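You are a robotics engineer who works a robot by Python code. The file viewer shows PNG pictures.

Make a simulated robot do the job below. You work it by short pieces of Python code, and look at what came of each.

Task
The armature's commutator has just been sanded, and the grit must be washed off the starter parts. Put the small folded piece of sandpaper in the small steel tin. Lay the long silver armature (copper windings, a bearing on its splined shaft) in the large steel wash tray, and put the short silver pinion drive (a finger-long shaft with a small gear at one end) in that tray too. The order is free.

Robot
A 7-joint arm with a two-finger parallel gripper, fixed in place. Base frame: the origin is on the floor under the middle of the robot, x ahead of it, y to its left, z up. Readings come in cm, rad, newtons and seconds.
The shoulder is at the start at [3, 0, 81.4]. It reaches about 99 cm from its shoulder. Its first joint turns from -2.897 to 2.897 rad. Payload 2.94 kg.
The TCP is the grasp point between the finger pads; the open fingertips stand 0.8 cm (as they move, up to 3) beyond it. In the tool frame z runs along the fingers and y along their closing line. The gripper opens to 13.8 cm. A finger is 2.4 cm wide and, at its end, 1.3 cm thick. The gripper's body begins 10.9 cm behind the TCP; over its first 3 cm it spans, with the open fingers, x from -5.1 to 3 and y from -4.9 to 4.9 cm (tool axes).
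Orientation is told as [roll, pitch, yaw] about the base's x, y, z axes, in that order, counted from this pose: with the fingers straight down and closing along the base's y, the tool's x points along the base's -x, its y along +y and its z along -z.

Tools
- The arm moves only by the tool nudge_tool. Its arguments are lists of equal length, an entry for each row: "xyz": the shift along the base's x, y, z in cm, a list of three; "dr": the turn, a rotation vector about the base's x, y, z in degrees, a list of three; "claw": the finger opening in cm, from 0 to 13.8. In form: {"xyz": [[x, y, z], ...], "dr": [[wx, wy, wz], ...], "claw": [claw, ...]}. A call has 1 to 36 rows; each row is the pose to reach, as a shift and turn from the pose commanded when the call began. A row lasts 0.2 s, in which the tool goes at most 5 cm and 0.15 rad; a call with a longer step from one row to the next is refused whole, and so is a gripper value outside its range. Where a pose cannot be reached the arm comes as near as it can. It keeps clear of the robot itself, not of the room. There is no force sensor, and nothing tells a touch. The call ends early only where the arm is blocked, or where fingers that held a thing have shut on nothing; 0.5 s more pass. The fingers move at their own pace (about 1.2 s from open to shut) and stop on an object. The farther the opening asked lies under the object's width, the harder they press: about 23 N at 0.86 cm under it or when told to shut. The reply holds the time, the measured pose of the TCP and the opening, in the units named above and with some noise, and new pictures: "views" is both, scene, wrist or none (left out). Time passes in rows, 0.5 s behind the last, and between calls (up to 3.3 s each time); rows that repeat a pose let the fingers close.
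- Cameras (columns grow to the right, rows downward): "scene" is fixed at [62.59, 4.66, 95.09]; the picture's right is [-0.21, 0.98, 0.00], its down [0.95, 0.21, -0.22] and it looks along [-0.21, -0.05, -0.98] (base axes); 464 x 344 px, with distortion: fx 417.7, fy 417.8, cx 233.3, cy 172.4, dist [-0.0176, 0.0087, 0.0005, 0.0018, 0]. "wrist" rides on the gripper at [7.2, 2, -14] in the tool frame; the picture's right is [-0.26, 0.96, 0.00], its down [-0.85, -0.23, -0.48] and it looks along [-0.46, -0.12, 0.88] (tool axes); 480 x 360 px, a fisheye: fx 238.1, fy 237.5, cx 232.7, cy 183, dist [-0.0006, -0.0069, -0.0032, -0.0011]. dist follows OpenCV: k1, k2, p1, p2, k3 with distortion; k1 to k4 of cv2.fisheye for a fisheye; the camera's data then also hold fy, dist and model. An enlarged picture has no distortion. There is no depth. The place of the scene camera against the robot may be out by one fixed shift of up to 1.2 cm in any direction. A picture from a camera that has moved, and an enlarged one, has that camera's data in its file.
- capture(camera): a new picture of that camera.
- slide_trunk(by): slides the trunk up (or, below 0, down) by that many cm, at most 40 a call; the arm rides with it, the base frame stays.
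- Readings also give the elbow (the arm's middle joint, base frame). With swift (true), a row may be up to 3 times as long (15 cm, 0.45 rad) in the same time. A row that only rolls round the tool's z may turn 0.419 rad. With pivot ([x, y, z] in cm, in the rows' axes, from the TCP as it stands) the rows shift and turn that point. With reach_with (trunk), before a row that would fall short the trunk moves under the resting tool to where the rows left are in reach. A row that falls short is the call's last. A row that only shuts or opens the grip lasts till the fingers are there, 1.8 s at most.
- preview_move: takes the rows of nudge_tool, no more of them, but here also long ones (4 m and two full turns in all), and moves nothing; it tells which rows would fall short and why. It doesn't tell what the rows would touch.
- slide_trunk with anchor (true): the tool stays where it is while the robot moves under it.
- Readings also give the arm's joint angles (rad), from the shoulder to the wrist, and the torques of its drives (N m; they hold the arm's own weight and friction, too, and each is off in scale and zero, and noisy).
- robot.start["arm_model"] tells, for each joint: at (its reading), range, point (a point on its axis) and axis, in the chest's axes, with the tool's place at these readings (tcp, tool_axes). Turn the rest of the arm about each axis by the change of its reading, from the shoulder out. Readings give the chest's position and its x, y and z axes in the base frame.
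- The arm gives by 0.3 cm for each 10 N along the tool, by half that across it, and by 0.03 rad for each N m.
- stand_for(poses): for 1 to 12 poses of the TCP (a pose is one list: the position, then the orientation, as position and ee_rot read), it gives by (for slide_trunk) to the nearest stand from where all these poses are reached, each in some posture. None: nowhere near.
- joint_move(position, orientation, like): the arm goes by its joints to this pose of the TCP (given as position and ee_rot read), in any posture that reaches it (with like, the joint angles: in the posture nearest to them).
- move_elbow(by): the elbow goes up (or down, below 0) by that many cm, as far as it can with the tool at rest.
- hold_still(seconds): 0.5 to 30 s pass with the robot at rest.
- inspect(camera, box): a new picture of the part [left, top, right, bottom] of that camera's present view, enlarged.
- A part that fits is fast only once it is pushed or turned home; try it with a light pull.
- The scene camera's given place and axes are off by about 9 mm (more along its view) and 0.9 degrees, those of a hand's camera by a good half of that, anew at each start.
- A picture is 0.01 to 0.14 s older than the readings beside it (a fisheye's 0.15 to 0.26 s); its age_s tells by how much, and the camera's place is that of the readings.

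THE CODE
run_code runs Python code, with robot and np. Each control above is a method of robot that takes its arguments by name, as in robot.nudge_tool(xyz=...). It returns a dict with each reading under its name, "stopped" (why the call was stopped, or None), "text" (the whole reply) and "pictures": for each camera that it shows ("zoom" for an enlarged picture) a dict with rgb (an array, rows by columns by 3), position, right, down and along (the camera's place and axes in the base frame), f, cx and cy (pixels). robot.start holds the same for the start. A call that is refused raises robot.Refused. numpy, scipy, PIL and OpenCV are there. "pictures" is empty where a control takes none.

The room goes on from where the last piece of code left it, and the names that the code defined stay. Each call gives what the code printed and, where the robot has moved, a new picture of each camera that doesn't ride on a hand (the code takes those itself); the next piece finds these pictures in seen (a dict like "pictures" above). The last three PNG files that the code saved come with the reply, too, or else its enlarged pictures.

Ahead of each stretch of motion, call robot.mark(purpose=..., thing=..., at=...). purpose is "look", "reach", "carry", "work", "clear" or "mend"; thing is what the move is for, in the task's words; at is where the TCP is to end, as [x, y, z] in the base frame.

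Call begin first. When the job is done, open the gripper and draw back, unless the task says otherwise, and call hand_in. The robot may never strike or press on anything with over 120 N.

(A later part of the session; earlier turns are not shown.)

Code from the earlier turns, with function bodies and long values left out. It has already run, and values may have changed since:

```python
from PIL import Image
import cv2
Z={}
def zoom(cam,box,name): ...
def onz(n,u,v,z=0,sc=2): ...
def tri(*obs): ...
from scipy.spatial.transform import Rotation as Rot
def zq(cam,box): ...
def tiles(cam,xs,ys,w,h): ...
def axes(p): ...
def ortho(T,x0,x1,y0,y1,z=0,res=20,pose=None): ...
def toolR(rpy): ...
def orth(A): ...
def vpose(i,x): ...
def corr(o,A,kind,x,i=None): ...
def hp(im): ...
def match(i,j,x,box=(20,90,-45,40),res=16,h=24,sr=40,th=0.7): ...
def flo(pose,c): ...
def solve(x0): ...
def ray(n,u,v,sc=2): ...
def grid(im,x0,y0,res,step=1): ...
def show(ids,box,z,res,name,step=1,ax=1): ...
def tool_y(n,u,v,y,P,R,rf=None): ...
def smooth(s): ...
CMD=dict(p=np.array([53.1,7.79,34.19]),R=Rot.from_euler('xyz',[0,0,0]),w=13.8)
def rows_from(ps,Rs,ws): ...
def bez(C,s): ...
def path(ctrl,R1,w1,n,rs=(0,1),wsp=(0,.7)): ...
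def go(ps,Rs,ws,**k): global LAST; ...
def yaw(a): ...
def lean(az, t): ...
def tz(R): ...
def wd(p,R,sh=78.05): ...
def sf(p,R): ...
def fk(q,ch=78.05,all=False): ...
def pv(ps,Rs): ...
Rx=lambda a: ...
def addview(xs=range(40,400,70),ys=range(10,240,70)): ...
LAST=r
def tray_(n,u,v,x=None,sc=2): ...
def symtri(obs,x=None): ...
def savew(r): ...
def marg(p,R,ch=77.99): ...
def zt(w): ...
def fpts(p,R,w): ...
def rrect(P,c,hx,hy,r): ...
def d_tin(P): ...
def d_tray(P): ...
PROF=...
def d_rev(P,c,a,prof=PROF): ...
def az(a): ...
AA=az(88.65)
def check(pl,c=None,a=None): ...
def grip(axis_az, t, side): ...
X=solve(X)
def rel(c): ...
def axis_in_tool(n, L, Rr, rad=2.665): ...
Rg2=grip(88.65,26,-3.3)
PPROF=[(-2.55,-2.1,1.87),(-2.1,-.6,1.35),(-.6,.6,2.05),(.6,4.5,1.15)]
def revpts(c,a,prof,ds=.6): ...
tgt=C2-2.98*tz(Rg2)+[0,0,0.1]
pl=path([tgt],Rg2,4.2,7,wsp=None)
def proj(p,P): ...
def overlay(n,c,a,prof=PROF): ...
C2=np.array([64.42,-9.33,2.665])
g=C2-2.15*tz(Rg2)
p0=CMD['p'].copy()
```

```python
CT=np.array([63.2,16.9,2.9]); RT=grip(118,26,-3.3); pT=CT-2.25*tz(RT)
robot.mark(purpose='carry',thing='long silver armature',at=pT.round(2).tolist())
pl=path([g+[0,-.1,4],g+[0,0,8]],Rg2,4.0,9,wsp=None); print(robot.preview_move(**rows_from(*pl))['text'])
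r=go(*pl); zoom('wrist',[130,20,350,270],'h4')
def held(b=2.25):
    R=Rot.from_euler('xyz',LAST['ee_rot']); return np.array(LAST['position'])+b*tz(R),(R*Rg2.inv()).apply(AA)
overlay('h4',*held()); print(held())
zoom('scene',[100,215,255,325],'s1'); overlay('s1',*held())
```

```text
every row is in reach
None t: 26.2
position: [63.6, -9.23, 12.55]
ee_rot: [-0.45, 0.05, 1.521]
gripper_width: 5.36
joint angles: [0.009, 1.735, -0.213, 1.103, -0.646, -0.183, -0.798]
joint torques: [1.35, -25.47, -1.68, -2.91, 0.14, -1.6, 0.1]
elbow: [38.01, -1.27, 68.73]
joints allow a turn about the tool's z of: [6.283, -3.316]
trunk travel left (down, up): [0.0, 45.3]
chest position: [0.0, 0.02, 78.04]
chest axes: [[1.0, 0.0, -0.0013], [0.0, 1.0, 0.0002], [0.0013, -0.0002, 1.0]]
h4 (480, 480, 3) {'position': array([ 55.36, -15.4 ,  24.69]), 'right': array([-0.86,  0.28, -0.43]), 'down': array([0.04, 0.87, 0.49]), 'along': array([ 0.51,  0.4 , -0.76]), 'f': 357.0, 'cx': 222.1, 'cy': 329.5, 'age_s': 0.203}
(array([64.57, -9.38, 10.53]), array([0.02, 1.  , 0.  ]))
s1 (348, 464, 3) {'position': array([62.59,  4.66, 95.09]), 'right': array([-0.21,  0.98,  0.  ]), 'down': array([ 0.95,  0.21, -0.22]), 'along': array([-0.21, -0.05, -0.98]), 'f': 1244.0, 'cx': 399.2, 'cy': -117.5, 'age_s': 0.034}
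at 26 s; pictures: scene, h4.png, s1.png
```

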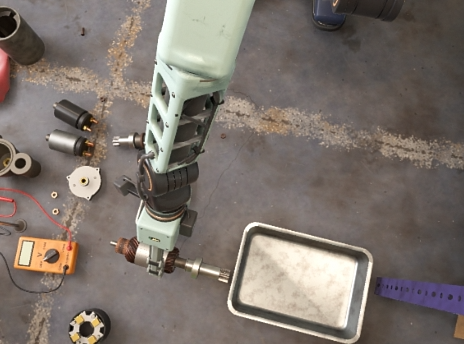

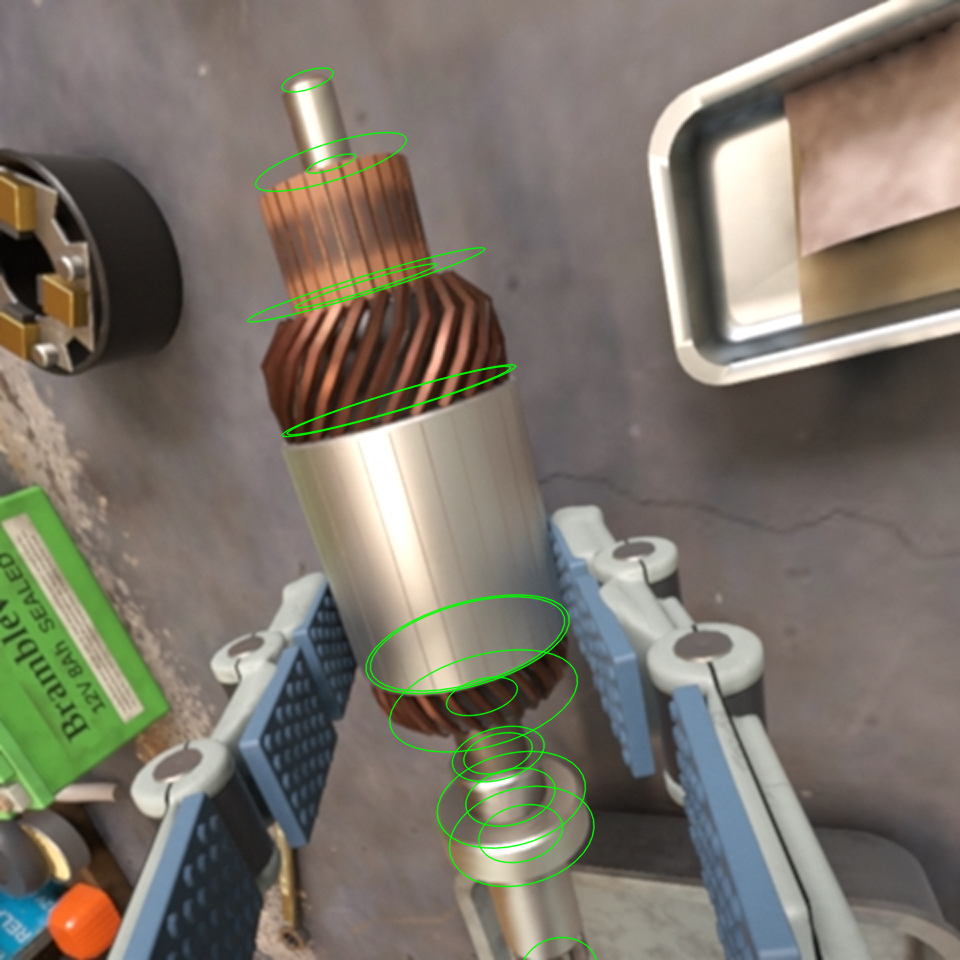

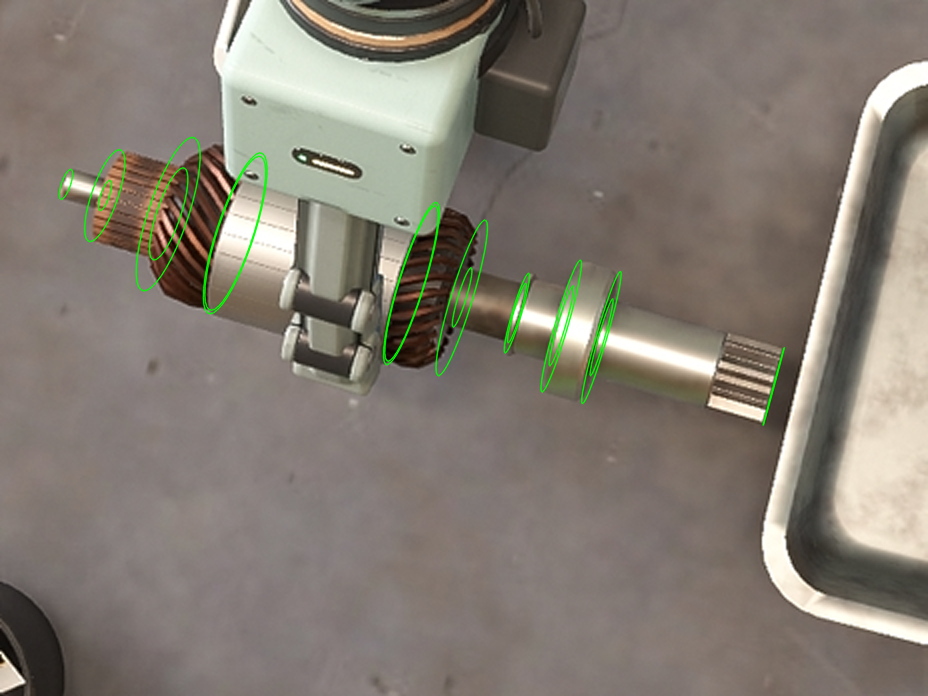

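```python
from scipy.optimize import minimize
PC=np.array([41.42,-24.02,2.08]); PAZ=-76.5; PT_=11.0
def paxis(a,t=PT_): return az(a)*np.cos(np.radians(t))+[0,0,-np.sin(np.radians(t))]
def pin_eval(v,ca,A_,b=2.1,full=False):
    x,y,a,t,sd=v   # a: tool yaw at placing (gear points to a-180); t, sd: leans
    c=np.array([x,y,2.35]);R=grip(a,t,sd);p=c-b*tz(R); F=fpts(p,R,5.1); Q=revpts(c,paxis(a-180),PPROF)
    R0_=grip(PAZ+180,t,sd);p0=PC-b*tz(R0_)
    d=dict(ft=d_tray(F),fa=d_rev(F,ca,az(A_)),pt=d_tray(Q),pa=d_rev(Q,ca,az(A_)),r1=marg(p,R),r0=marg(p0,R0_),fl=fpts(p0,R0_,5.1)[:,2].min()+1)
    return d if full else -min(d.values())
for A_,ca in ((118,np.array([63.3,16.9,2.9])),(121,np.array([63.3,17.1,2.9]))):
    for v0 in ([58,11,118,18,-3],[58,11,180,0,-22],[58,11,10,0,22],[58,11,150,12,-15]):
        s=minimize(pin_eval,v0,args=(ca,A_),method='Nelder-Mead',options=dict(maxfev=500,initial_simplex=np.array([v0]+[np.array(v0)+d for d in np.diag([.7,.7,12,5,5])])))
        print(A_,s.x,{k:round(float(x),2) for k,x in pin_eval(s.x,ca,A_,full=True).items()})
overlay('z_pin',PC,paxis(PAZ),PPROF);overlay('w_pin',PC,paxis(PAZ),PPROF)
```

```text
118 [ 58.02  11.26 118.42  18.19  -5.48] {'ft': 0.04, 'fa': 0.71, 'pt': 0.29, 'pa': 2.63, 'r1': 2.67, 'r0': 6.01, 'fl': 0.95}
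118 [ 58.32  11.32 161.37  -3.68 -16.86] {'ft': 0.76, 'fa': 0.75, 'pt': 0.75, 'pa': 0.75, 'r1': 0.85, 'r0': 5.07, 'fl': 1.65}
118 [58.55 11.58  0.12  5.06 14.79] {'ft': 0.95, 'fa': 1.19, 'pt': 0.38, 'pa': 0.94, 'r1': 1.21, 'r0': 1.38, 'fl': 1.59}
118 [ 58.32  11.32 161.54  -2.63 -14.42] {'ft': 0.75, 'fa': 0.75, 'pt': 0.75, 'pa': 0.75, 'r1': 0.75, 'r0': 5.29, 'fl': 1.76}
121 [ 58.02  11.26 118.42  18.19  -5.48] {'ft': 0.04, 'fa': 0.87, 'pt': 0.29, 'pa': 2.82, 'r1': 2.67, 'r0': 6.01, 'fl': 0.95}
121 [ 58.41  11.39 163.74  -4.41 -18.25] {'ft': 0.85, 'fa': 0.85, 'pt': 0.85, 'pa': 0.85, 'r1': 0.96, 'r0': 4.89, 'fl': 1.58}
121 [58.55 11.58  0.12  5.06 14.79] {'ft': 0.95, 'fa': 1.27, 'pt': 0.38, 'pa': 1.14, 'r1': 1.21, 'r0': 1.38, 'fl': 1.59}
121 [ 58.41  11.37 163.75  -4.95 -21.99] {'ft': 0.85, 'fa': 0.85, 'pt': 0.86, 'pa': 0.87, 'r1': 1.15, 'r0': 4.53, 'fl': 1.48}
at 26 s; pictures: z_pin.png, w_pin.png
```

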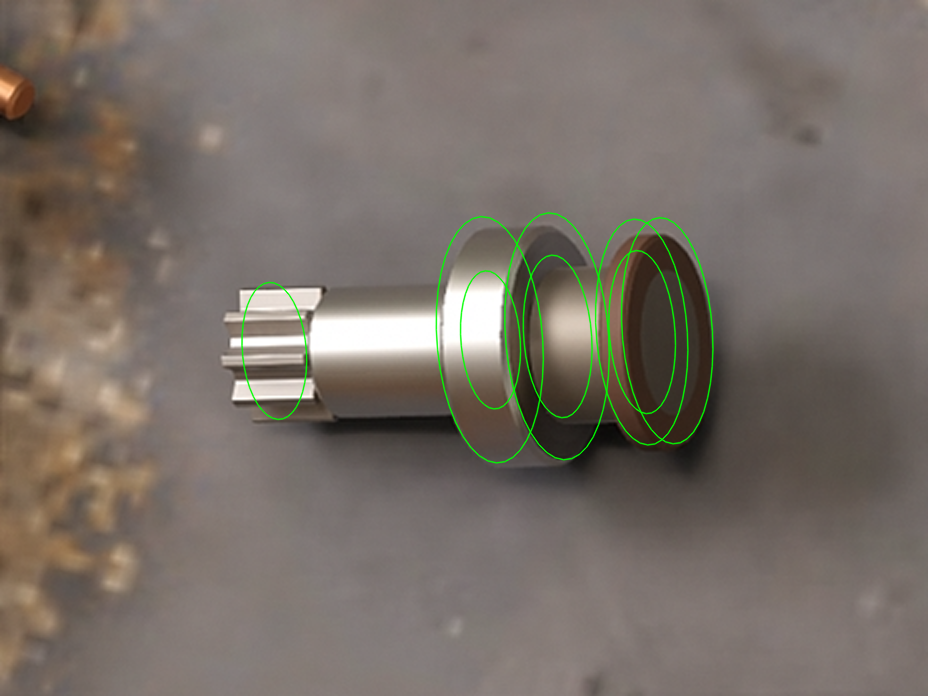

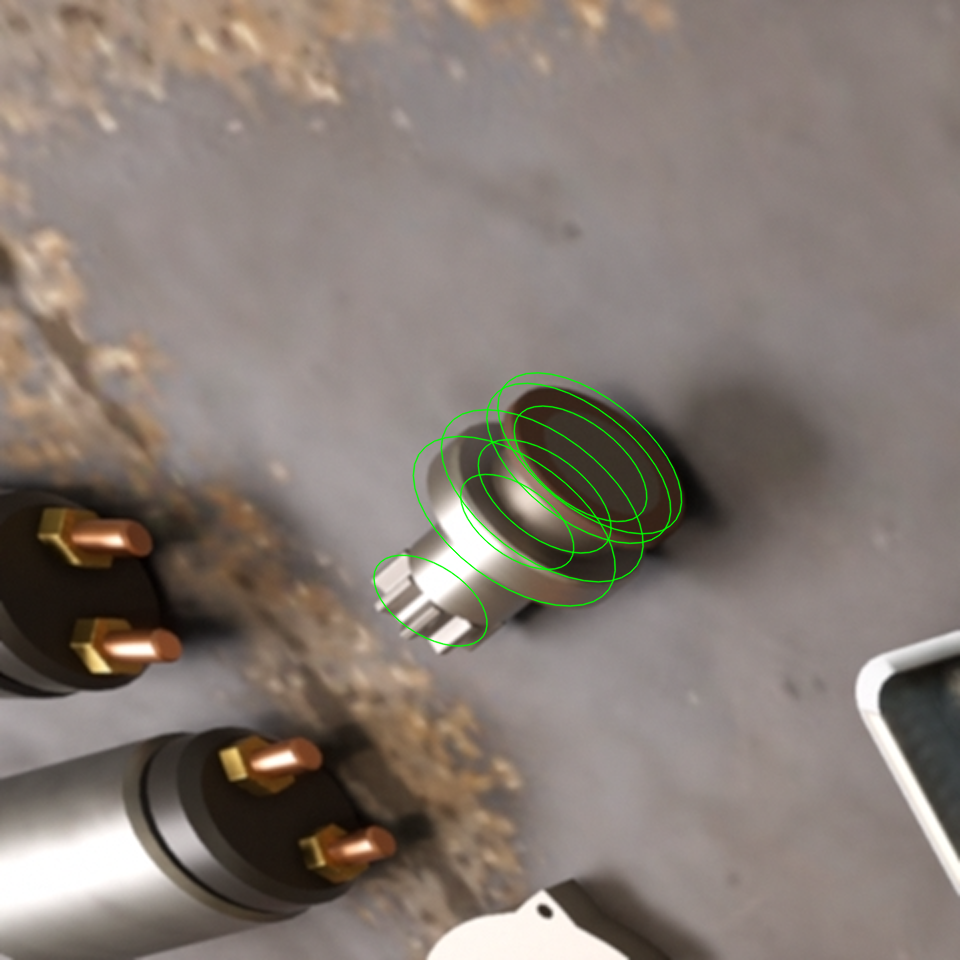

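```python
CT=np.array([63.3,17.05,2.9]); RT=grip(120,26,-3.3); pT=CT-2.25*tz(RT)
robot.mark(purpose='carry',thing='long silver armature',at=pT.round(2).tolist())
pl=path([[63.2,0,13.3],pT+[0,0,9],pT+[0,0,8],pT+[0,0,5]],RT,4.0,18,rs=(0,.8),wsp=None)
for p,R in zip(pl[0],pl[1]):
    print(p,'reach %.2f arm-tray %.2f fing-tray %.2f'%(marg(p,R),d_tray(revpts(p+2.25*tz(R),(R*Rg2.inv()).apply(AA),PROF)),d_tray(fpts(p,R,5.4))))
t=robot.preview_move(**rows_from(pl[0]+[pT],pl[1]+[RT],pl[2]+[4]))['text'];print(t)
if 'every row' in t:
    r=go(*pl); zoom('wrist',[90,10,390,310],'h4'); overlay('h4',*held()); print(held())
    zoom('scene',[215,213,390,344],'s1'); overlay('s1',*held())
```

```text
[63.47 -8.94 12.61] reach 6.83 arm-tray 3.58 fing-tray 12.99
[63.45 -8.24 12.66] reach 6.95 arm-tray 3.60 fing-tray 12.36
[63.41 -7.14 12.74] reach 7.12 arm-tray 3.67 fing-tray 11.37
[63.36 -5.69 12.83] reach 7.32 arm-tray 3.76 fing-tray 10.08
[63.3  -3.97 12.93] reach 7.52 arm-tray 3.19 fing-tray 8.57
[63.22 -2.01 13.03] reach 7.69 arm-tray 3.06 fing-tray 6.89
[63.13  0.12 13.13] reach 7.82 arm-tray 3.24 fing-tray 5.19
[63.04  2.36 13.2 ] reach 7.89 arm-tray 2.84 fing-tray 3.69
[62.94  4.66 13.26] reach 7.89 arm-tray 2.78 fing-tray 3.00
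[62.83  6.95 13.28] reach 7.81 arm-tray 2.80 fing-tray 3.08
[62.73  9.2  13.25] reach 7.64 arm-tray 2.77 fing-tray 3.33
[62.64 11.32 13.15] reach 7.39 arm-tray 2.78 fing-tray 4.42
[62.54 13.27 12.95] reach 7.04 arm-tray 3.10 fing-tray 5.87
[62.46 14.96 12.58] reach 6.58 arm-tray 3.63 fing-tray 6.27
[62.41 16.19 11.86] reach 5.90 arm-tray 3.68 fing-tray 5.72
[62.38 16.63 10.87] reach 5.10 arm-tray 2.80 fing-tray 5.06
[62.38 16.67 10.17] reach 4.56 arm-tray 2.34 fing-tray 4.63
[62.38 16.67  9.92] reach 4.37 arm-tray 2.19 fing-tray 4.50
every row is in reach
None t: 30.4
position: [62.31, 16.61, 9.89]
ee_rot: [-0.452, 0.054, 2.069]
gripper_width: 5.36
joint angles: [-0.3, 1.82, -0.089, 0.96, -0.822, -0.145, -0.895]
joint torques: [1.21, -25.06, -0.11, -4.21, 0.11, -1.76, 0.07]
elbow: [35.52, 9.66, 65.9]
joints allow a turn about the tool's z of: [6.283, -3.142]
trunk travel left (down, up): [0.0, 45.3]
chest position: [0.0, 0.05, 78.04]
chest axes: [[1.0, 0.0, -0.0013], [0.0, 1.0, -0.0003], [0.0013, 0.0003, 1.0]]
h4 (480, 480, 3) {'position': array([58.56,  7.16, 22.05]), 'right': array([-0.88, -0.21, -0.44]), 'down': array([-0.42,  0.77,  0.48]), 'along': array([ 0.24,  0.61, -0.76]), 'f': 249.2, 'cx': 222.2, 'cy': 291.8, 'age_s': 0.218}
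(array([63.23, 16.98,  7.87]), array([-0.5 ,  0.87, -0.  ]))
s1 (348, 464, 3) {'position': array([62.59,  4.66, 95.09]), 'right': array([-0.21,  0.98,  0.  ]), 'down': array([ 0.95,  0.21, -0.22]), 'along': array([-0.21, -0.05, -0.98]), 'f': 1105.1, 'cx': 48.6, 'cy': -107.3, 'age_s': 0.015}
at 30 s; pictures: scene, h4.png, s1.png
```

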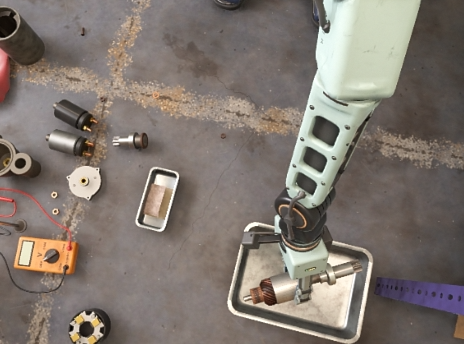

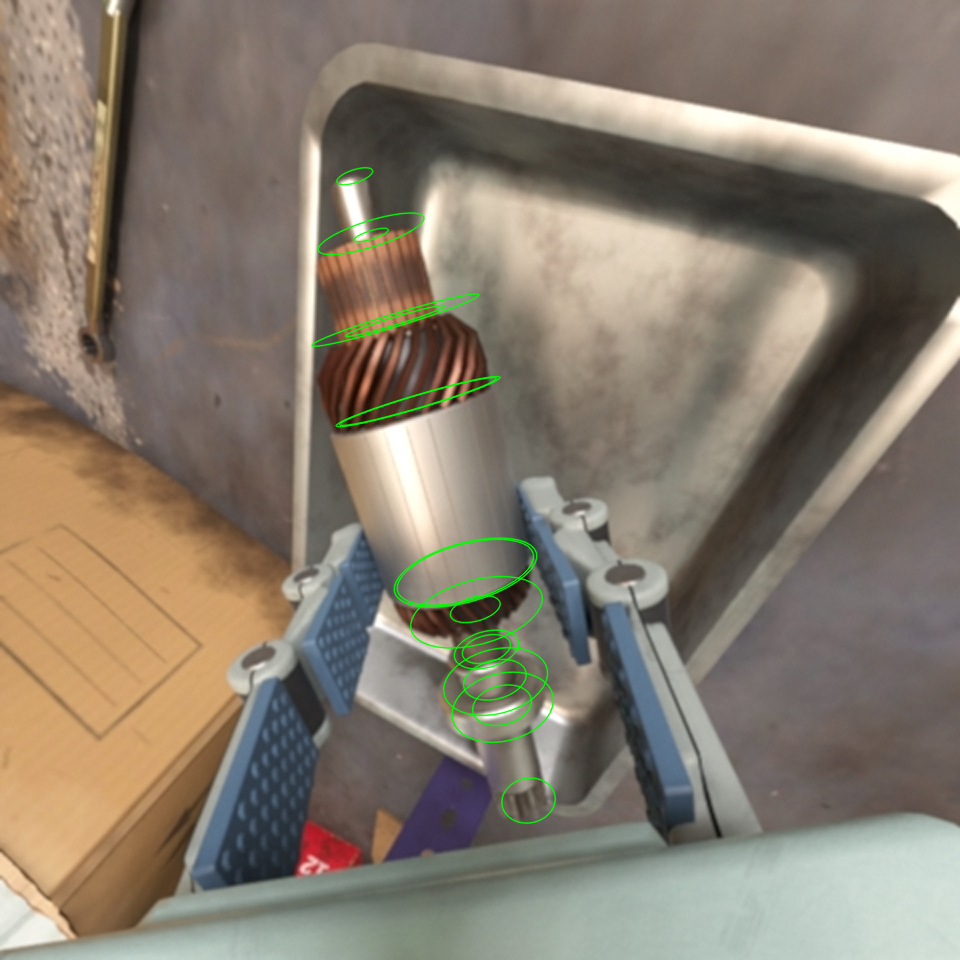

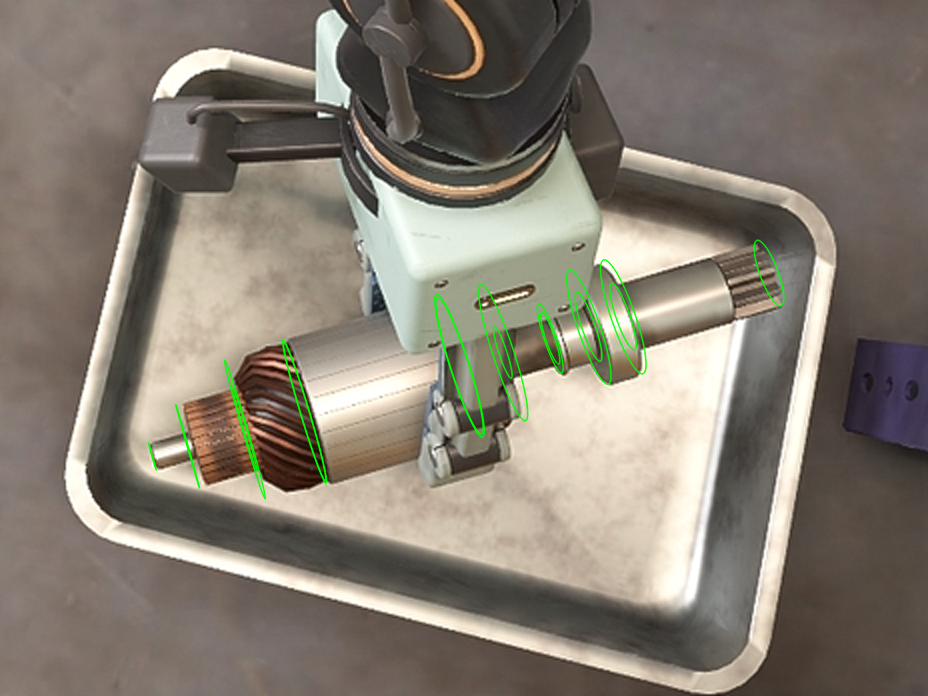

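```python
pl=path([pT+[0,0,.05]],RT,4.0,9,wsp=None); print(robot.preview_move(**rows_from(*pl))['text'])
r=go(*pl); zoom('wrist',[90,10,390,310],'h4'); overlay('h4',*held()); print(held())
zoom('scene',[215,213,390,344],'s1'); overlay('s1',*held())
```

```text
every row is in reach
None t: 32.6
position: [62.29, 16.54, 5.21]
ee_rot: [-0.456, 0.053, 2.068]
gripper_width: 5.36
joint angles: [-0.157, 2.021, 0.194, 0.667, -1.058, 0.021, -0.993]
joint torques: [1.86, -22.97, 1.27, -3.91, -0.07, -1.78, 0.08]
elbow: [33.59, 5.58, 59.19]
joints allow a turn about the tool's z of: [6.109, -2.269]
trunk travel left (down, up): [0.0, 45.3]
chest position: [-0.01, 0.04, 78.05]
chest axes: [[1.0, 0.0, -0.0011], [0.0, 1.0, -0.0003], [0.0011, 0.0003, 1.0]]
h4 (480, 480, 3) {'position': array([58.48,  7.06, 17.34]), 'right': array([-0.88, -0.2 , -0.44]), 'down': array([-0.42,  0.77,  0.48]), 'along': array([ 0.24,  0.61, -0.76]), 'f': 249.2, 'cx': 222.2, 'cy': 291.8, 'age_s': 0.218}
(array([63.21, 16.92,  3.19]), array([-0.5 ,  0.87, -0.  ]))
s1 (348, 464, 3) {'position': array([62.59,  4.66, 95.09]), 'right': array([-0.21,  0.98,  0.  ]), 'down': array([ 0.95,  0.21, -0.22]), 'along': array([-0.21, -0.05, -0.98]), 'f': 1105.1, 'cx': 48.6, 'cy': -107.3, 'age_s': 0.048}
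at 33 s; pictures: scene, h4.png, s1.png
```

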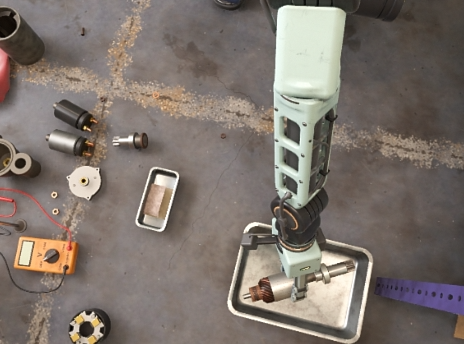

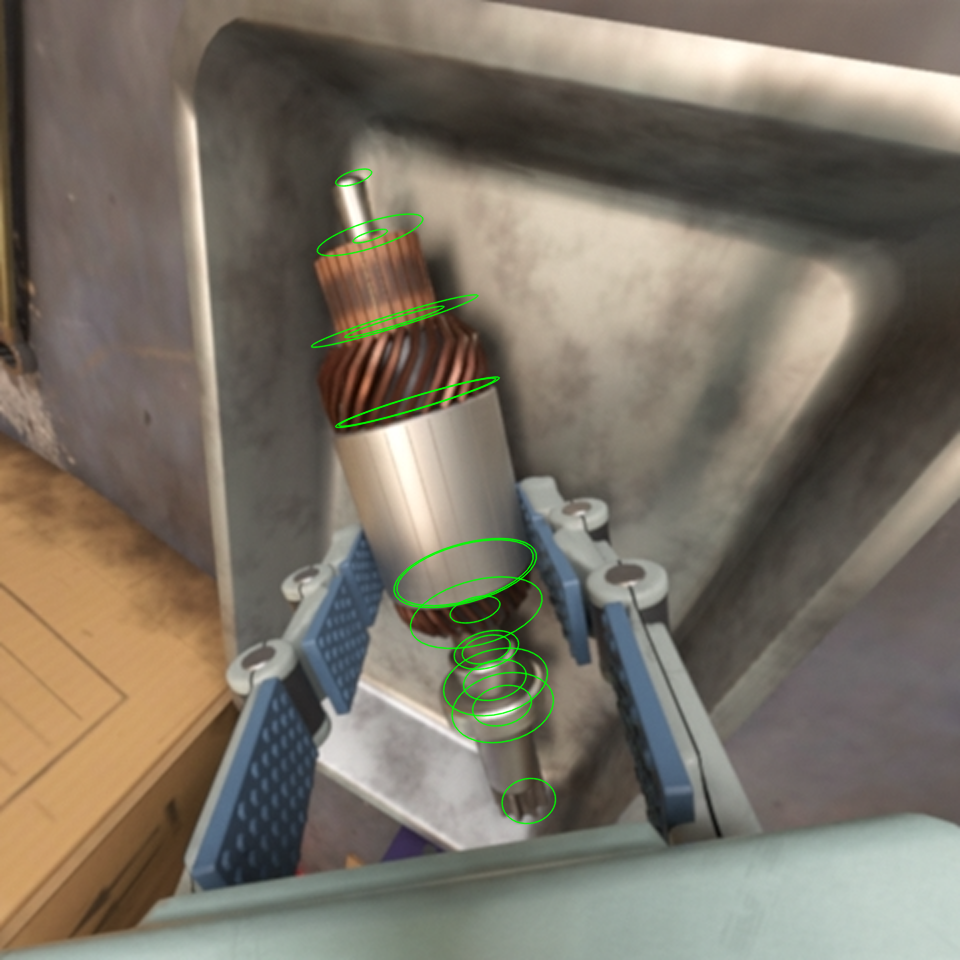

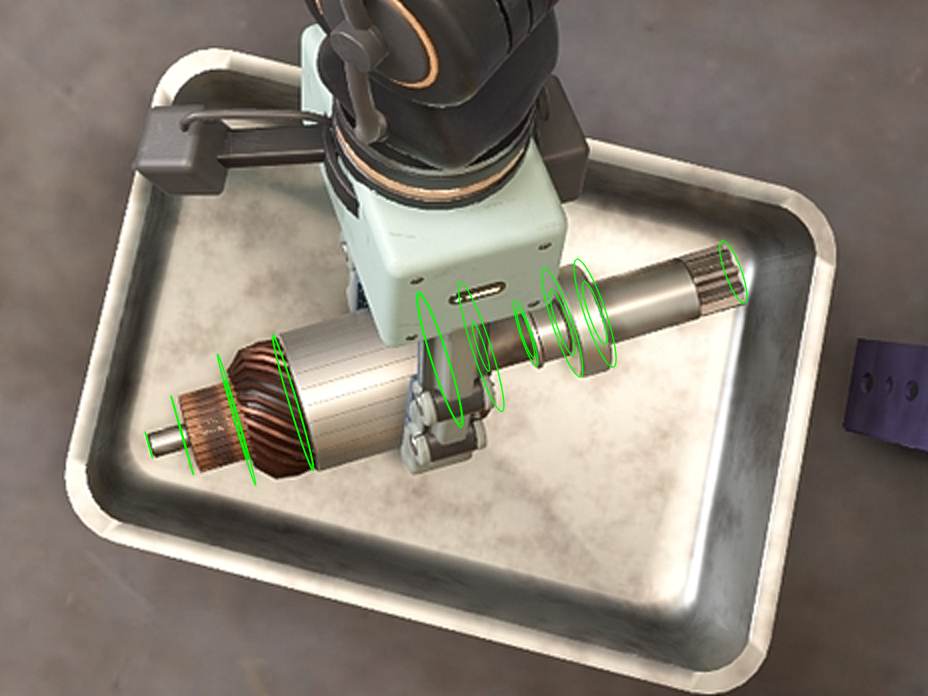

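```python
pl=([pT+[0,0,-.1],pT+[0,0,-.2]],[RT]*2,[4.0]*2); print(robot.preview_move(**rows_from(*pl))['text'])
r=go(*pl); print(held())
```

```text
every row is in reach
None t: 33.1
position: [62.3, 16.55, 5.21]
ee_rot: [-0.454, 0.053, 2.068]
gripper_width: 5.36
joint angles: [-0.148, 2.026, 0.215, 0.661, -1.068, 0.031, -1.007]
joint torques: [0.61, -21.37, 2.03, -3.4, -0.17, -1.75, 0.07]
elbow: [33.44, 5.23, 59.11]
joints allow a turn about the tool's z of: [6.109, -2.094]
trunk travel left (down, up): [0.0, 45.3]
chest position: [-0.04, 0.04, 78.06]
chest axes: [[1.0, 0.0, -0.0005], [0.0, 1.0, -0.0001], [0.0005, 0.0001, 1.0]]
(array([63.22, 16.93,  3.19]), array([-0.5 ,  0.87, -0.  ]))
at 33 s; pictures: scene
```

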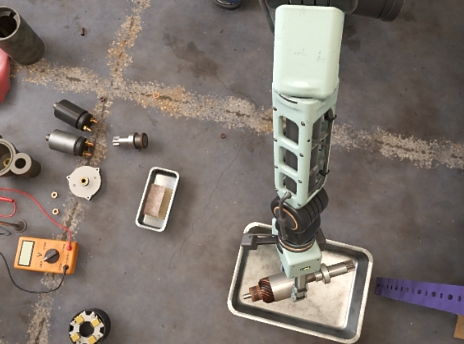

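```python
robot.mark(purpose='clear',thing='long silver armature',at=(pT+[0,0,.25]-4*tz(RT)).round(2).tolist())
r=go([pT+[0,-.03,.05],pT+[-.03,-.06,.22]],[RT]*2,[5.4,6.0])
CA=np.array([63.27,16.98,3.1])
zoom('scene',[215,213,390,344],'s1'); overlay('s1',CA,az(119.7))
PC=np.array([41.54,-23.98,2.03]); RP=grip(103.3,-2,-19); preP=PC-7.5*tz(RP)
p0=CMD['p']
pl=path([p0-5*tz(RT),p0+[-2.5,-1,16],[57,8,17],preP-7*tz(RP),preP],RP,5.6,24,rs=(.25,.85),wsp=(.5,.55))
check(pl,CA,az(120)); print(robot.preview_move(**rows_from(*pl))['text'])
```

```text
None t: 34.2
position: [62.47, 16.56, 5.18]
ee_rot: [-0.455, 0.052, 2.07]
gripper_width: 6.0
joint angles: [-0.141, 2.032, 0.232, 0.654, -1.084, 0.038, -1.014]
joint torques: [1.67, -18.34, 1.89, -1.95, -0.14, -0.68, 0.07]
elbow: [33.27, 5.17, 58.93]
joints allow a turn about the tool's z of: [6.283, -2.269]
trunk travel left (down, up): [0.0, 45.3]
chest position: [-0.04, -0.02, 77.89]
chest axes: [[1.0, 0.0, 0.0], [0.0, 1.0, -0.0001], [0.0, 0.0001, 1.0]]
s1 (348, 464, 3) {'position': array([62.59,  4.66, 95.09]), 'right': array([-0.21,  0.98,  0.  ]), 'down': array([ 0.95,  0.21, -0.22]), 'along': array([-0.21, -0.05, -0.98]), 'f': 1105.1, 'cx': 48.6, 'cy': -107.3, 'age_s': 0.047}
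[62.25 16.57  5.38] w 6.0 reach 0.83 floor 0.82 tin 23.54 tray 2.15 arm 0.32
[61.99 16.46  6.07] w 6.0 reach 1.56 floor 1.52 tin 23.74 tray 2.38 arm 0.28
[61.64 16.28  7.21] w 6.0 reach 2.71 floor 2.65 tin 24.10 tray 2.57 arm 0.49
[61.22 16.01  8.73] w 6.0 reach 4.22 floor 4.18 tin 24.22 tray 2.64 arm 1.35
[60.7  15.51 10.56] w 6.0 reach 6.05 floor 6.00 tin 24.07 tray 3.36 arm 2.90
[60.01 14.58 12.51] w 6.0 reach 8.13 floor 7.95 tin 23.69 tray 4.11 arm 5.00
[59.04 13.01 14.24] w 6.0 reach 10.25 floor 9.70 tin 22.82 tray 4.64 arm 7.23
[57.83 10.85 15.45] w 6.0 reach 12.11 floor 10.95 tin 21.23 tray 5.29 arm 8.85
[56.46  8.33 16.12] w 6.0 reach 13.58 floor 11.69 tin 19.15 tray 5.89 arm 10.28
[55.01  5.62 16.4 ] w 6.0 reach 14.69 floor 12.07 tin 16.90 tray 6.52 arm 11.58
[53.51  2.83 16.41] w 6.0 reach 15.48 floor 12.21 tin 14.63 tray 7.76 arm 13.17
[52.   -0.   16.24] w 6.0 reach 15.96 floor 12.18 tin 12.47 tray 8.70 arm 14.98
[50.49 -2.82 15.93] w 5.7 reach 16.15 floor 12.04 tin 10.64 tray 9.59 arm 17.27
[49.01 -5.6  15.52] w 5.6 reach 16.09 floor 11.78 tin 9.30 tray 11.28 arm 19.77
[47.58 -8.28 15.02] w 5.6 reach 15.80 floor 11.45 tin 8.69 tray 13.51 arm 22.37
[ 46.23 -10.84  14.46] w 5.6 reach 15.32 floor 11.03 tin 8.16 tray 15.98 arm 24.99
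[ 44.99 -13.23  13.83] w 5.6 reach 14.70 floor 10.55 tin 7.20 tray 18.38 arm 27.25
[ 43.87 -15.41  13.15] w 5.6 reach 13.99 floor 9.97 tin 6.42 tray 20.34 arm 29.26
[ 42.91 -17.34  12.41] w 5.6 reach 13.24 floor 9.14 tin 5.59 tray 21.92 arm 30.95
[ 42.14 -18.96  11.63] w 5.6 reach 12.51 floor 8.31 tin 4.80 tray 22.55 arm 31.80
[ 41.59 -20.22  10.8 ] w 5.6 reach 11.80 floor 7.48 tin 4.32 tray 23.10 arm 32.51
[ 41.3  -21.05   9.99] w 5.6 reach 11.06 floor 6.67 tin 4.07 tray 23.37 arm 32.87
[ 41.22 -21.45   9.36] w 5.6 reach 10.46 floor 6.04 tin 3.88 tray 23.36 arm 32.91
[ 41.22 -21.55   9.12] w 5.6 reach 10.22 floor 5.79 tin 3.79 tray 23.31 arm 32.88
every row is in reach
at 34 s; pictures: scene, s1.png
```

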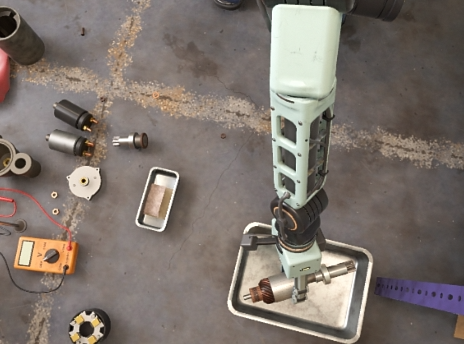

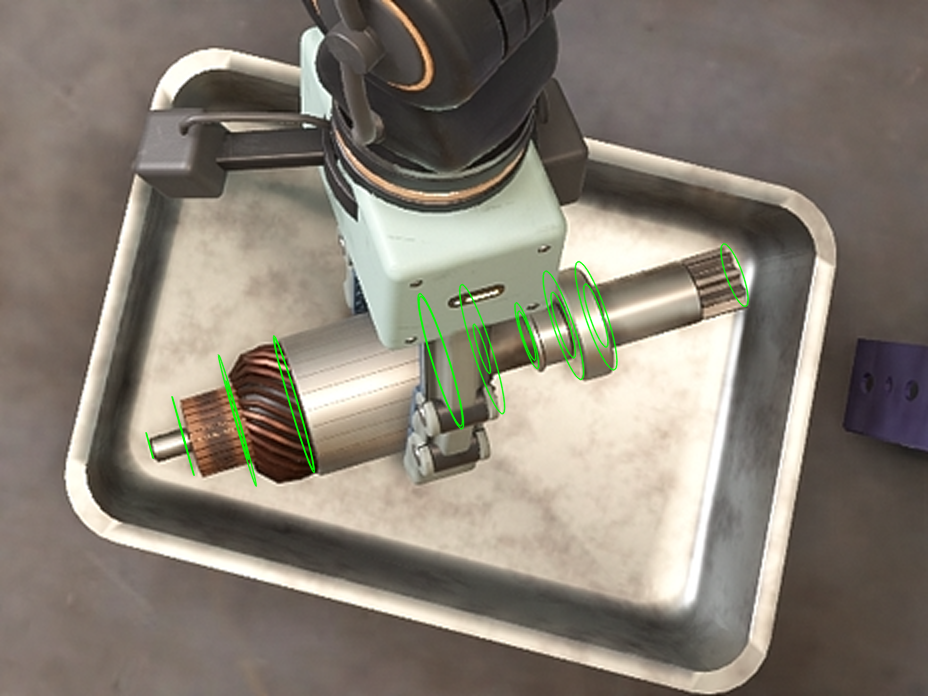

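```python
robot.mark(purpose='reach',thing='short silver pinion drive',at=(PC-1.9*tz(RP)).round(2).tolist())
pl=path([p0-6*tz(RT),p0+[-2.8,-1,15],[57,8,16],preP-6*tz(RP),preP],RP,5.6,22,rs=(.25,.85),wsp=(.5,.54))
r=go(*pl,views='wrist')
zoom('wrist',[160,70,310,220],'p1'); overlay('p1',PC,paxis(PAZ),PPROF)
zoom('scene',[215,213,390,344],'s1'); overlay('s1',CA+[.15,.1,0],az(119.7))
```

```text
None t: 39.0
position: [41.49, -21.52, 9.2]
ee_rot: [0.04, 0.33, 1.819]
gripper_width: 5.59
joint angles: [-0.061, 1.785, -0.41, 1.419, -0.752, -0.101, -0.913]
joint torques: [2.23, -15.38, -2.79, 1.1, -0.09, 0.36, 0.15]
elbow: [37.58, 0.54, 67.62]
joints allow a turn about the tool's z of: [6.283, -2.967]
trunk travel left (down, up): [0.0, 45.3]
chest position: [-0.04, -0.02, 77.89]
chest axes: [[1.0, 0.0, 0.0], [0.0, 1.0, 0.0], [0.0, 0.0, 1.0]]
p1 (480, 480, 3) {'position': array([ 40.49, -24.13,  24.71]), 'right': array([-1.  ,  0.01, -0.05]), 'down': array([0.01, 0.99, 0.17]), 'along': array([ 0.05,  0.17, -0.98]), 'f': 676.4, 'cx': 232.0, 'cy': 366.4, 'age_s': 0.215}
s1 (348, 464, 3) {'position': array([62.59,  4.66, 95.09]), 'right': array([-0.21,  0.98,  0.  ]), 'down': array([ 0.95,  0.21, -0.22]), 'along': array([-0.21, -0.05, -0.98]), 'f': 1105.1, 'cx': 48.6, 'cy': -107.3, 'age_s': 0.045}
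at 39 s; pictures: scene, p1.png, s1.png
```

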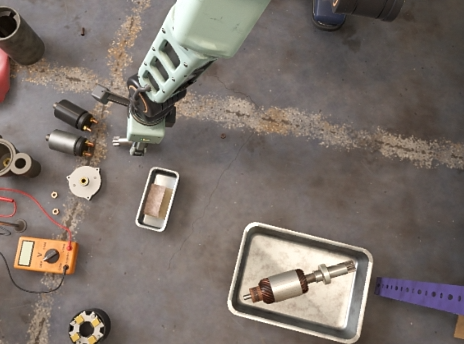

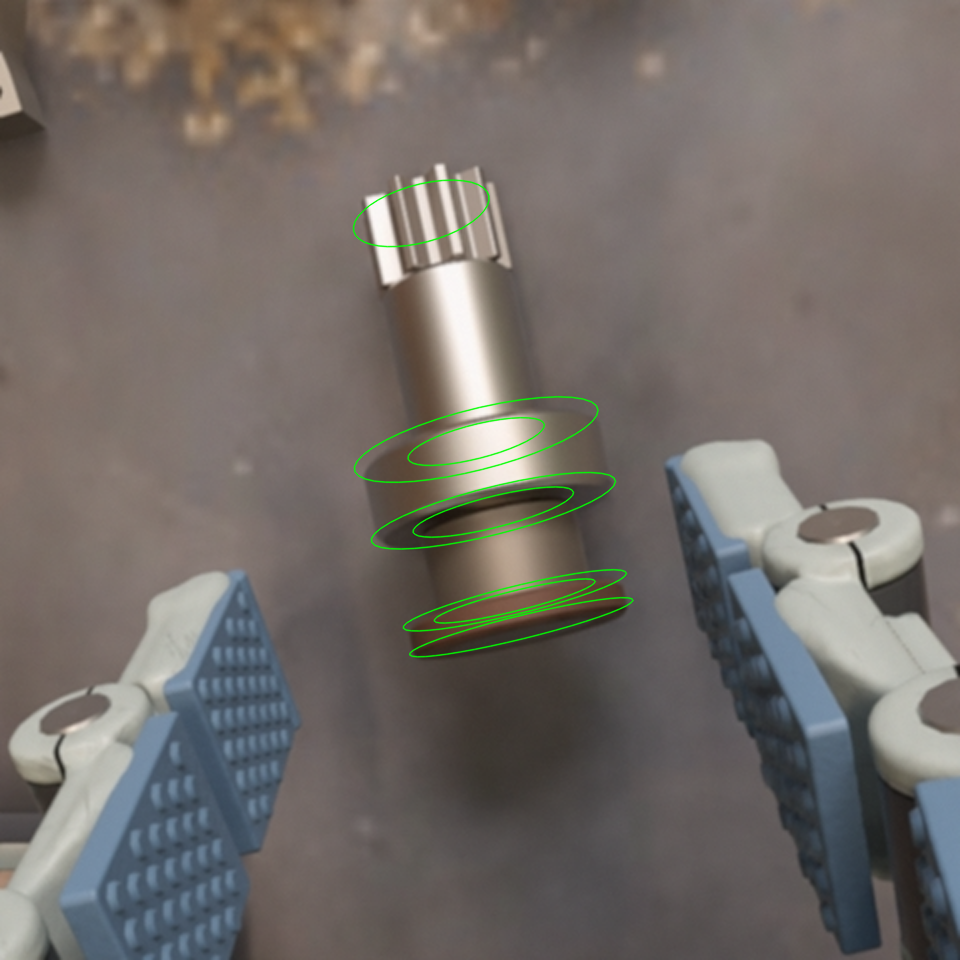

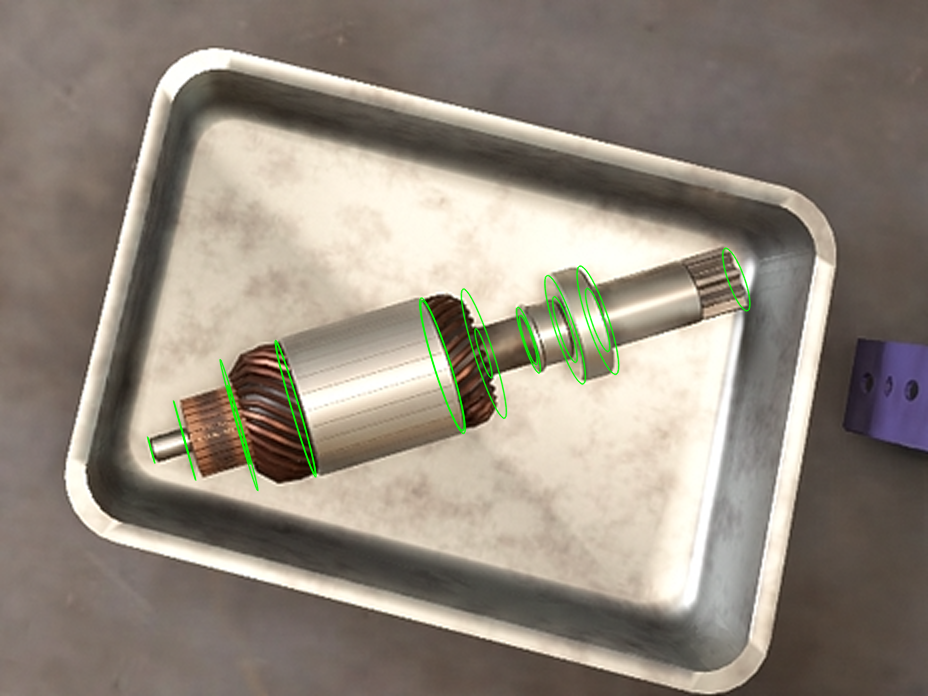

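```python
CA=np.array([63.42,17.08,3.1]); PC=np.array([41.5,-24.0,2.03]); PAZ=-77.0; PPROF[-1]=(.6,4.65,1.15)
RP=grip(103.0,-2,-19); gp=PC-1.95*tz(RP)
pl=path([gp-[.1,0,0]],RP,5.6,7,wsp=None); print(robot.preview_move(**rows_from(*pl))['text'], fpts(gp,RP,4)[:,2].min())
r=go(*pl); print(rel(PC))
if abs(rel(PC)[1])<.35:
    r=go([CMD['p']],[RP],[3.0]); print(rel(PC))
zoom('wrist',[160,70,310,220],'p1'); overlay('p1',PC,paxis(PAZ),PPROF)
def pe(v,full=False):
    x,y,a=v; c=np.array([x,y,2.5]);R=grip(a,-2,-19);p=c-1.95*tz(R); F=fpts(p,R,4.9); Q=revpts(c,paxis(a-180),PPROF)
    d=dict(ft=d_tray(F),fa=d_rev(F,CA,az(119.7)),pt=d_tray(Q),pa=d_rev(Q,CA,az(119.7)),r1=marg(p,R)+.3)
    return d if full else -min(d.values())
v0=np.array([58.4,11.4,163]); s=minimize(pe,v0,method='Nelder-Mead',options=dict(initial_simplex=np.array([v0]+[v0+d for d in np.diag([.4,.4,8])]))); print(s.x,pe(s.x,True))
```

```text
every row is in reach 0.5174705055098396
None t: 40.9
position: [41.35, -23.46, 3.95]
ee_rot: [0.04, 0.331, 1.811]
gripper_width: 5.59
joint angles: [0.068, 1.92, -0.354, 1.182, -0.801, 0.0, -0.942]
joint torques: [1.86, -15.35, -1.82, 0.6, -0.16, 0.48, 0.12]
elbow: [35.86, -3.15, 62.56]
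joints allow a turn about the tool's z of: [6.283, -2.967]
trunk travel left (down, up): [0.0, 45.3]
chest position: [-0.04, -0.02, 77.89]
chest axes: [[1.0, 0.0, 0.0], [0.0, 1.0, 0.0], [0.0, 0.0, 1.0]]
[-0.09 -0.1   2.  ]
None t: 41.6
position: [41.37, -23.46, 3.94]
ee_rot: [0.04, 0.331, 1.811]
gripper_width: 3.91
joint angles: [0.068, 1.92, -0.354, 1.182, -0.803, 0.002, -0.942]
joint torques: [2.02, -15.87, -1.89, 0.38, -0.11, 0.34, 0.09]
elbow: [35.86, -3.15, 62.56]
joints allow a turn about the tool's z of: [6.283, -2.967]
trunk travel left (down, up): [0.0, 45.3]
chest position: [-0.04, -0.02, 77.89]
chest axes: [[1.0, 0.0, 0.0], [0.0, 1.0, 0.0], [0.0, 0.0, 1.0]]
[-0.1  -0.08  1.99]
p1 (480, 480, 3) {'position': array([ 40.38, -25.92,  19.48]), 'right': array([-1.  ,  0.02, -0.05]), 'down': array([0.02, 0.99, 0.17]), 'along': array([ 0.05,  0.17, -0.98]), 'f': 676.4, 'cx': 232.0, 'cy': 366.4, 'age_s': 0.197}
[ 58.43  11.38 161.39] {'ft': np.float64(0.8881548733799411), 'fa': np.float64(0.888155499925412), 'pt': np.float64(0.8881541507252937), 'pa': np.float64(0.888150873114697), 'r1': np.float64(1.587174079694097)}
at 42 s; pictures: scene, p1.png
```

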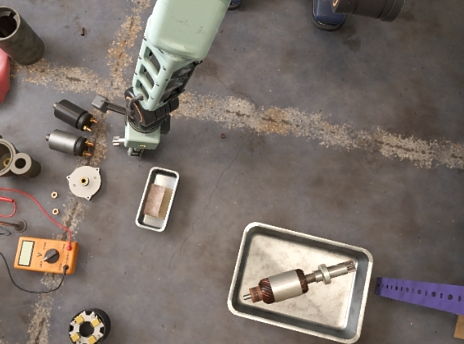

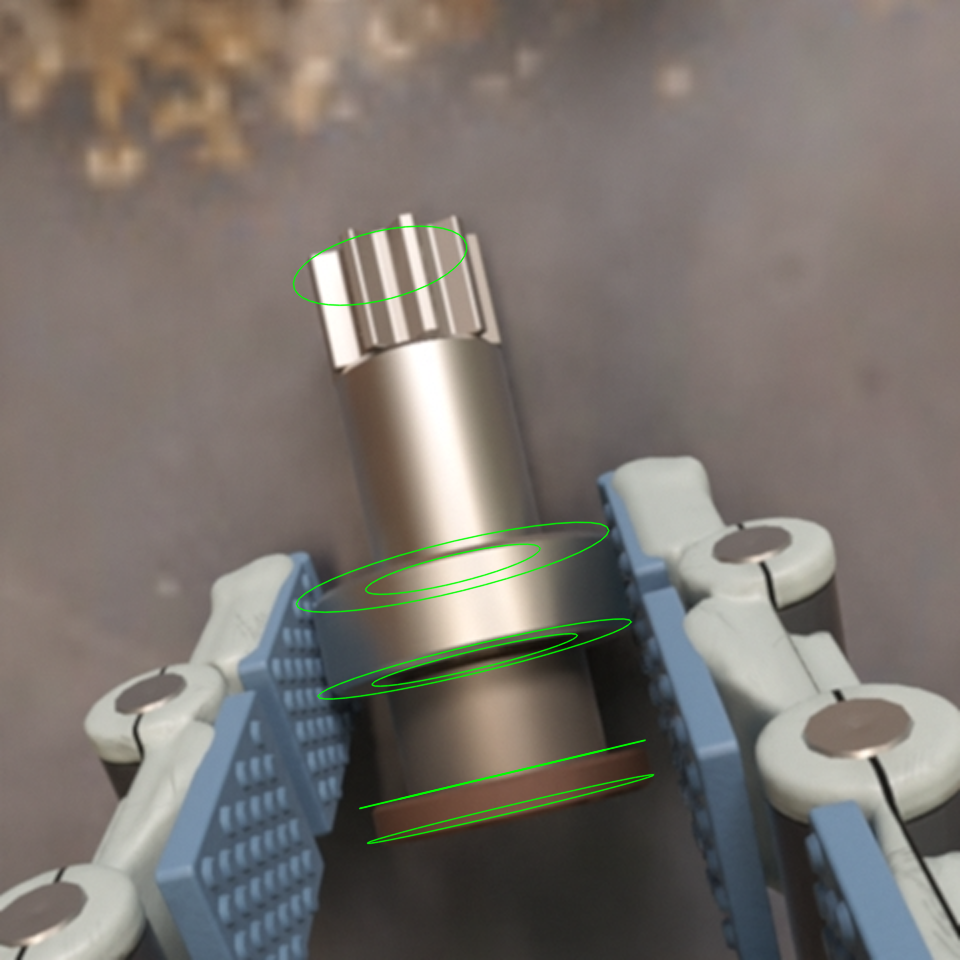

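```python
CP=np.array([58.43,11.38,2.5]); RQ=grip(161.4,-2,-19); pQ=CP-2.0*tz(RQ)
robot.mark(purpose='carry',thing='short silver pinion drive',at=pQ.round(2).tolist())
p0=CMD['p']
pl=path([p0+[0,0,10],p0+[2,8,11],pQ+[-3,-5,10],pQ+[0,0,11],pQ+[0,0,5]],RQ,3.0,23,rs=(.15,.85),wsp=None)
for p,R in zip(pl[0],pl[1]):
    Q=revpts(p+2*tz(R),(R*RP.inv()).apply(paxis(PAZ)),PPROF);F=fpts(p,R,3.9)
    print(p,'reach %.2f tray %.2f tin %.2f'%(marg(p,R),d_tray(np.r_[Q,F]),d_tin(np.r_[Q,F])))
t=robot.preview_move(**rows_from(pl[0]+[pQ],pl[1]+[RQ],pl[2]+[3]))['text'];print(t)
def heldp():
    R=Rot.from_euler('xyz',LAST['ee_rot']); return np.array(LAST['position'])+2*tz(R),(R*RP.inv()).apply(paxis(PAZ))
if 'every row' in t:
    r=go(*pl); zoom('wrist',[110,30,360,280],'h4'); overlay('h4',*heldp(),PPROF); print(heldp())
    zoom('scene',[215,213,390,344],'s1'); overlay('s1',*heldp(),PPROF)
```

```text
[ 41.32 -23.36   4.13] reach 5.27 tray 22.69 tin 3.52
[ 41.33 -23.33   4.86] reach 5.96 tray 22.89 tin 3.68
[ 41.37 -23.19   6.02] reach 7.05 tray 23.16 tin 4.05
[ 41.5  -22.77   7.5 ] reach 8.46 tray 23.37 tin 4.55
[ 41.82 -21.85   9.12] reach 10.04 tray 23.32 tin 4.20
[ 42.39 -20.32  10.58] reach 11.49 tray 22.84 tin 4.17
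[ 43.19 -18.32  11.72] reach 12.62 tray 22.01 tin 4.82
[ 44.17 -16.01  12.56] reach 13.43 tray 20.55 tin 5.26
[ 45.27 -13.5   13.16] reach 13.97 tray 18.09 tin 5.64
[ 46.46 -10.87  13.6 ] reach 14.26 tray 15.55 tin 6.04
[47.71 -8.17 13.9 ] reach 14.34 tray 12.96 tin 6.45
[49.01 -5.45 14.1 ] reach 14.21 tray 10.22 tin 7.10
[50.31 -2.77 14.21] reach 13.89 tray 7.76 tin 8.61
[51.61 -0.15 14.23] reach 13.39 tray 5.86 tin 10.59
[52.88  2.35 14.17] reach 12.71 tray 5.02 tin 12.78
[54.09  4.71 14.01] reach 11.87 tray 4.27 tin 14.81
[55.21  6.85 13.73] reach 10.87 tray 3.98 tin 16.54
[56.22  8.74 13.27] reach 9.74 tray 3.74 tin 18.06
[57.06 10.27 12.54] reach 8.47 tray 3.69 tin 19.22
[57.6  11.24 11.46] reach 7.15 tray 2.97 tin 19.80
[57.79 11.58 10.37] reach 6.13 tray 2.27 tin 19.86
[57.83 11.65  9.64] reach 5.54 tray 1.91 tin 19.77
[57.83 11.65  9.39] reach 5.34 tray 1.83 tin 19.72
every row is in reach
None t: 46.6
position: [57.88, 11.59, 9.46]
ee_rot: [0.035, 0.33, 2.828]
gripper_width: 3.91
joint angles: [-0.342, 1.782, -0.044, 1.028, -1.124, 0.208, -1.374]
joint torques: [0.99, -19.27, -0.29, -1.19, -0.34, 0.09, 0.07]
elbow: [35.51, 11.1, 67.04]
joints allow a turn about the tool's z of: [6.109, -1.745]
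trunk travel left (down, up): [0.0, 45.3]
chest position: [-0.03, -0.02, 77.89]
chest axes: [[1.0, 0.0, -0.0002], [0.0, 1.0, 0.0], [0.0002, 0.0, 1.0]]
h4 (480, 480, 3) {'position': array([59.51,  9.65, 25.09]), 'right': array([-0.54, -0.84, -0.05]), 'down': array([-0.83,  0.53,  0.17]), 'along': array([-0.11,  0.13, -0.98]), 'f': 343.8, 'cx': 234.1, 'cy': 304.4, 'age_s': 0.229}
(array([58.47, 11.32,  7.57]), array([ 0.93, -0.31, -0.19]))
s1 (348, 464, 3) {'position': array([62.59,  4.66, 95.09]), 'right': array([-0.21,  0.98,  0.  ]), 'down': array([ 0.95,  0.21, -0.22]), 'along': array([-0.21, -0.05, -0.98]), 'f': 1105.1, 'cx': 48.6, 'cy': -107.3, 'age_s': 0.026}
at 47 s; pictures: scene, h4.png, s1.png
```

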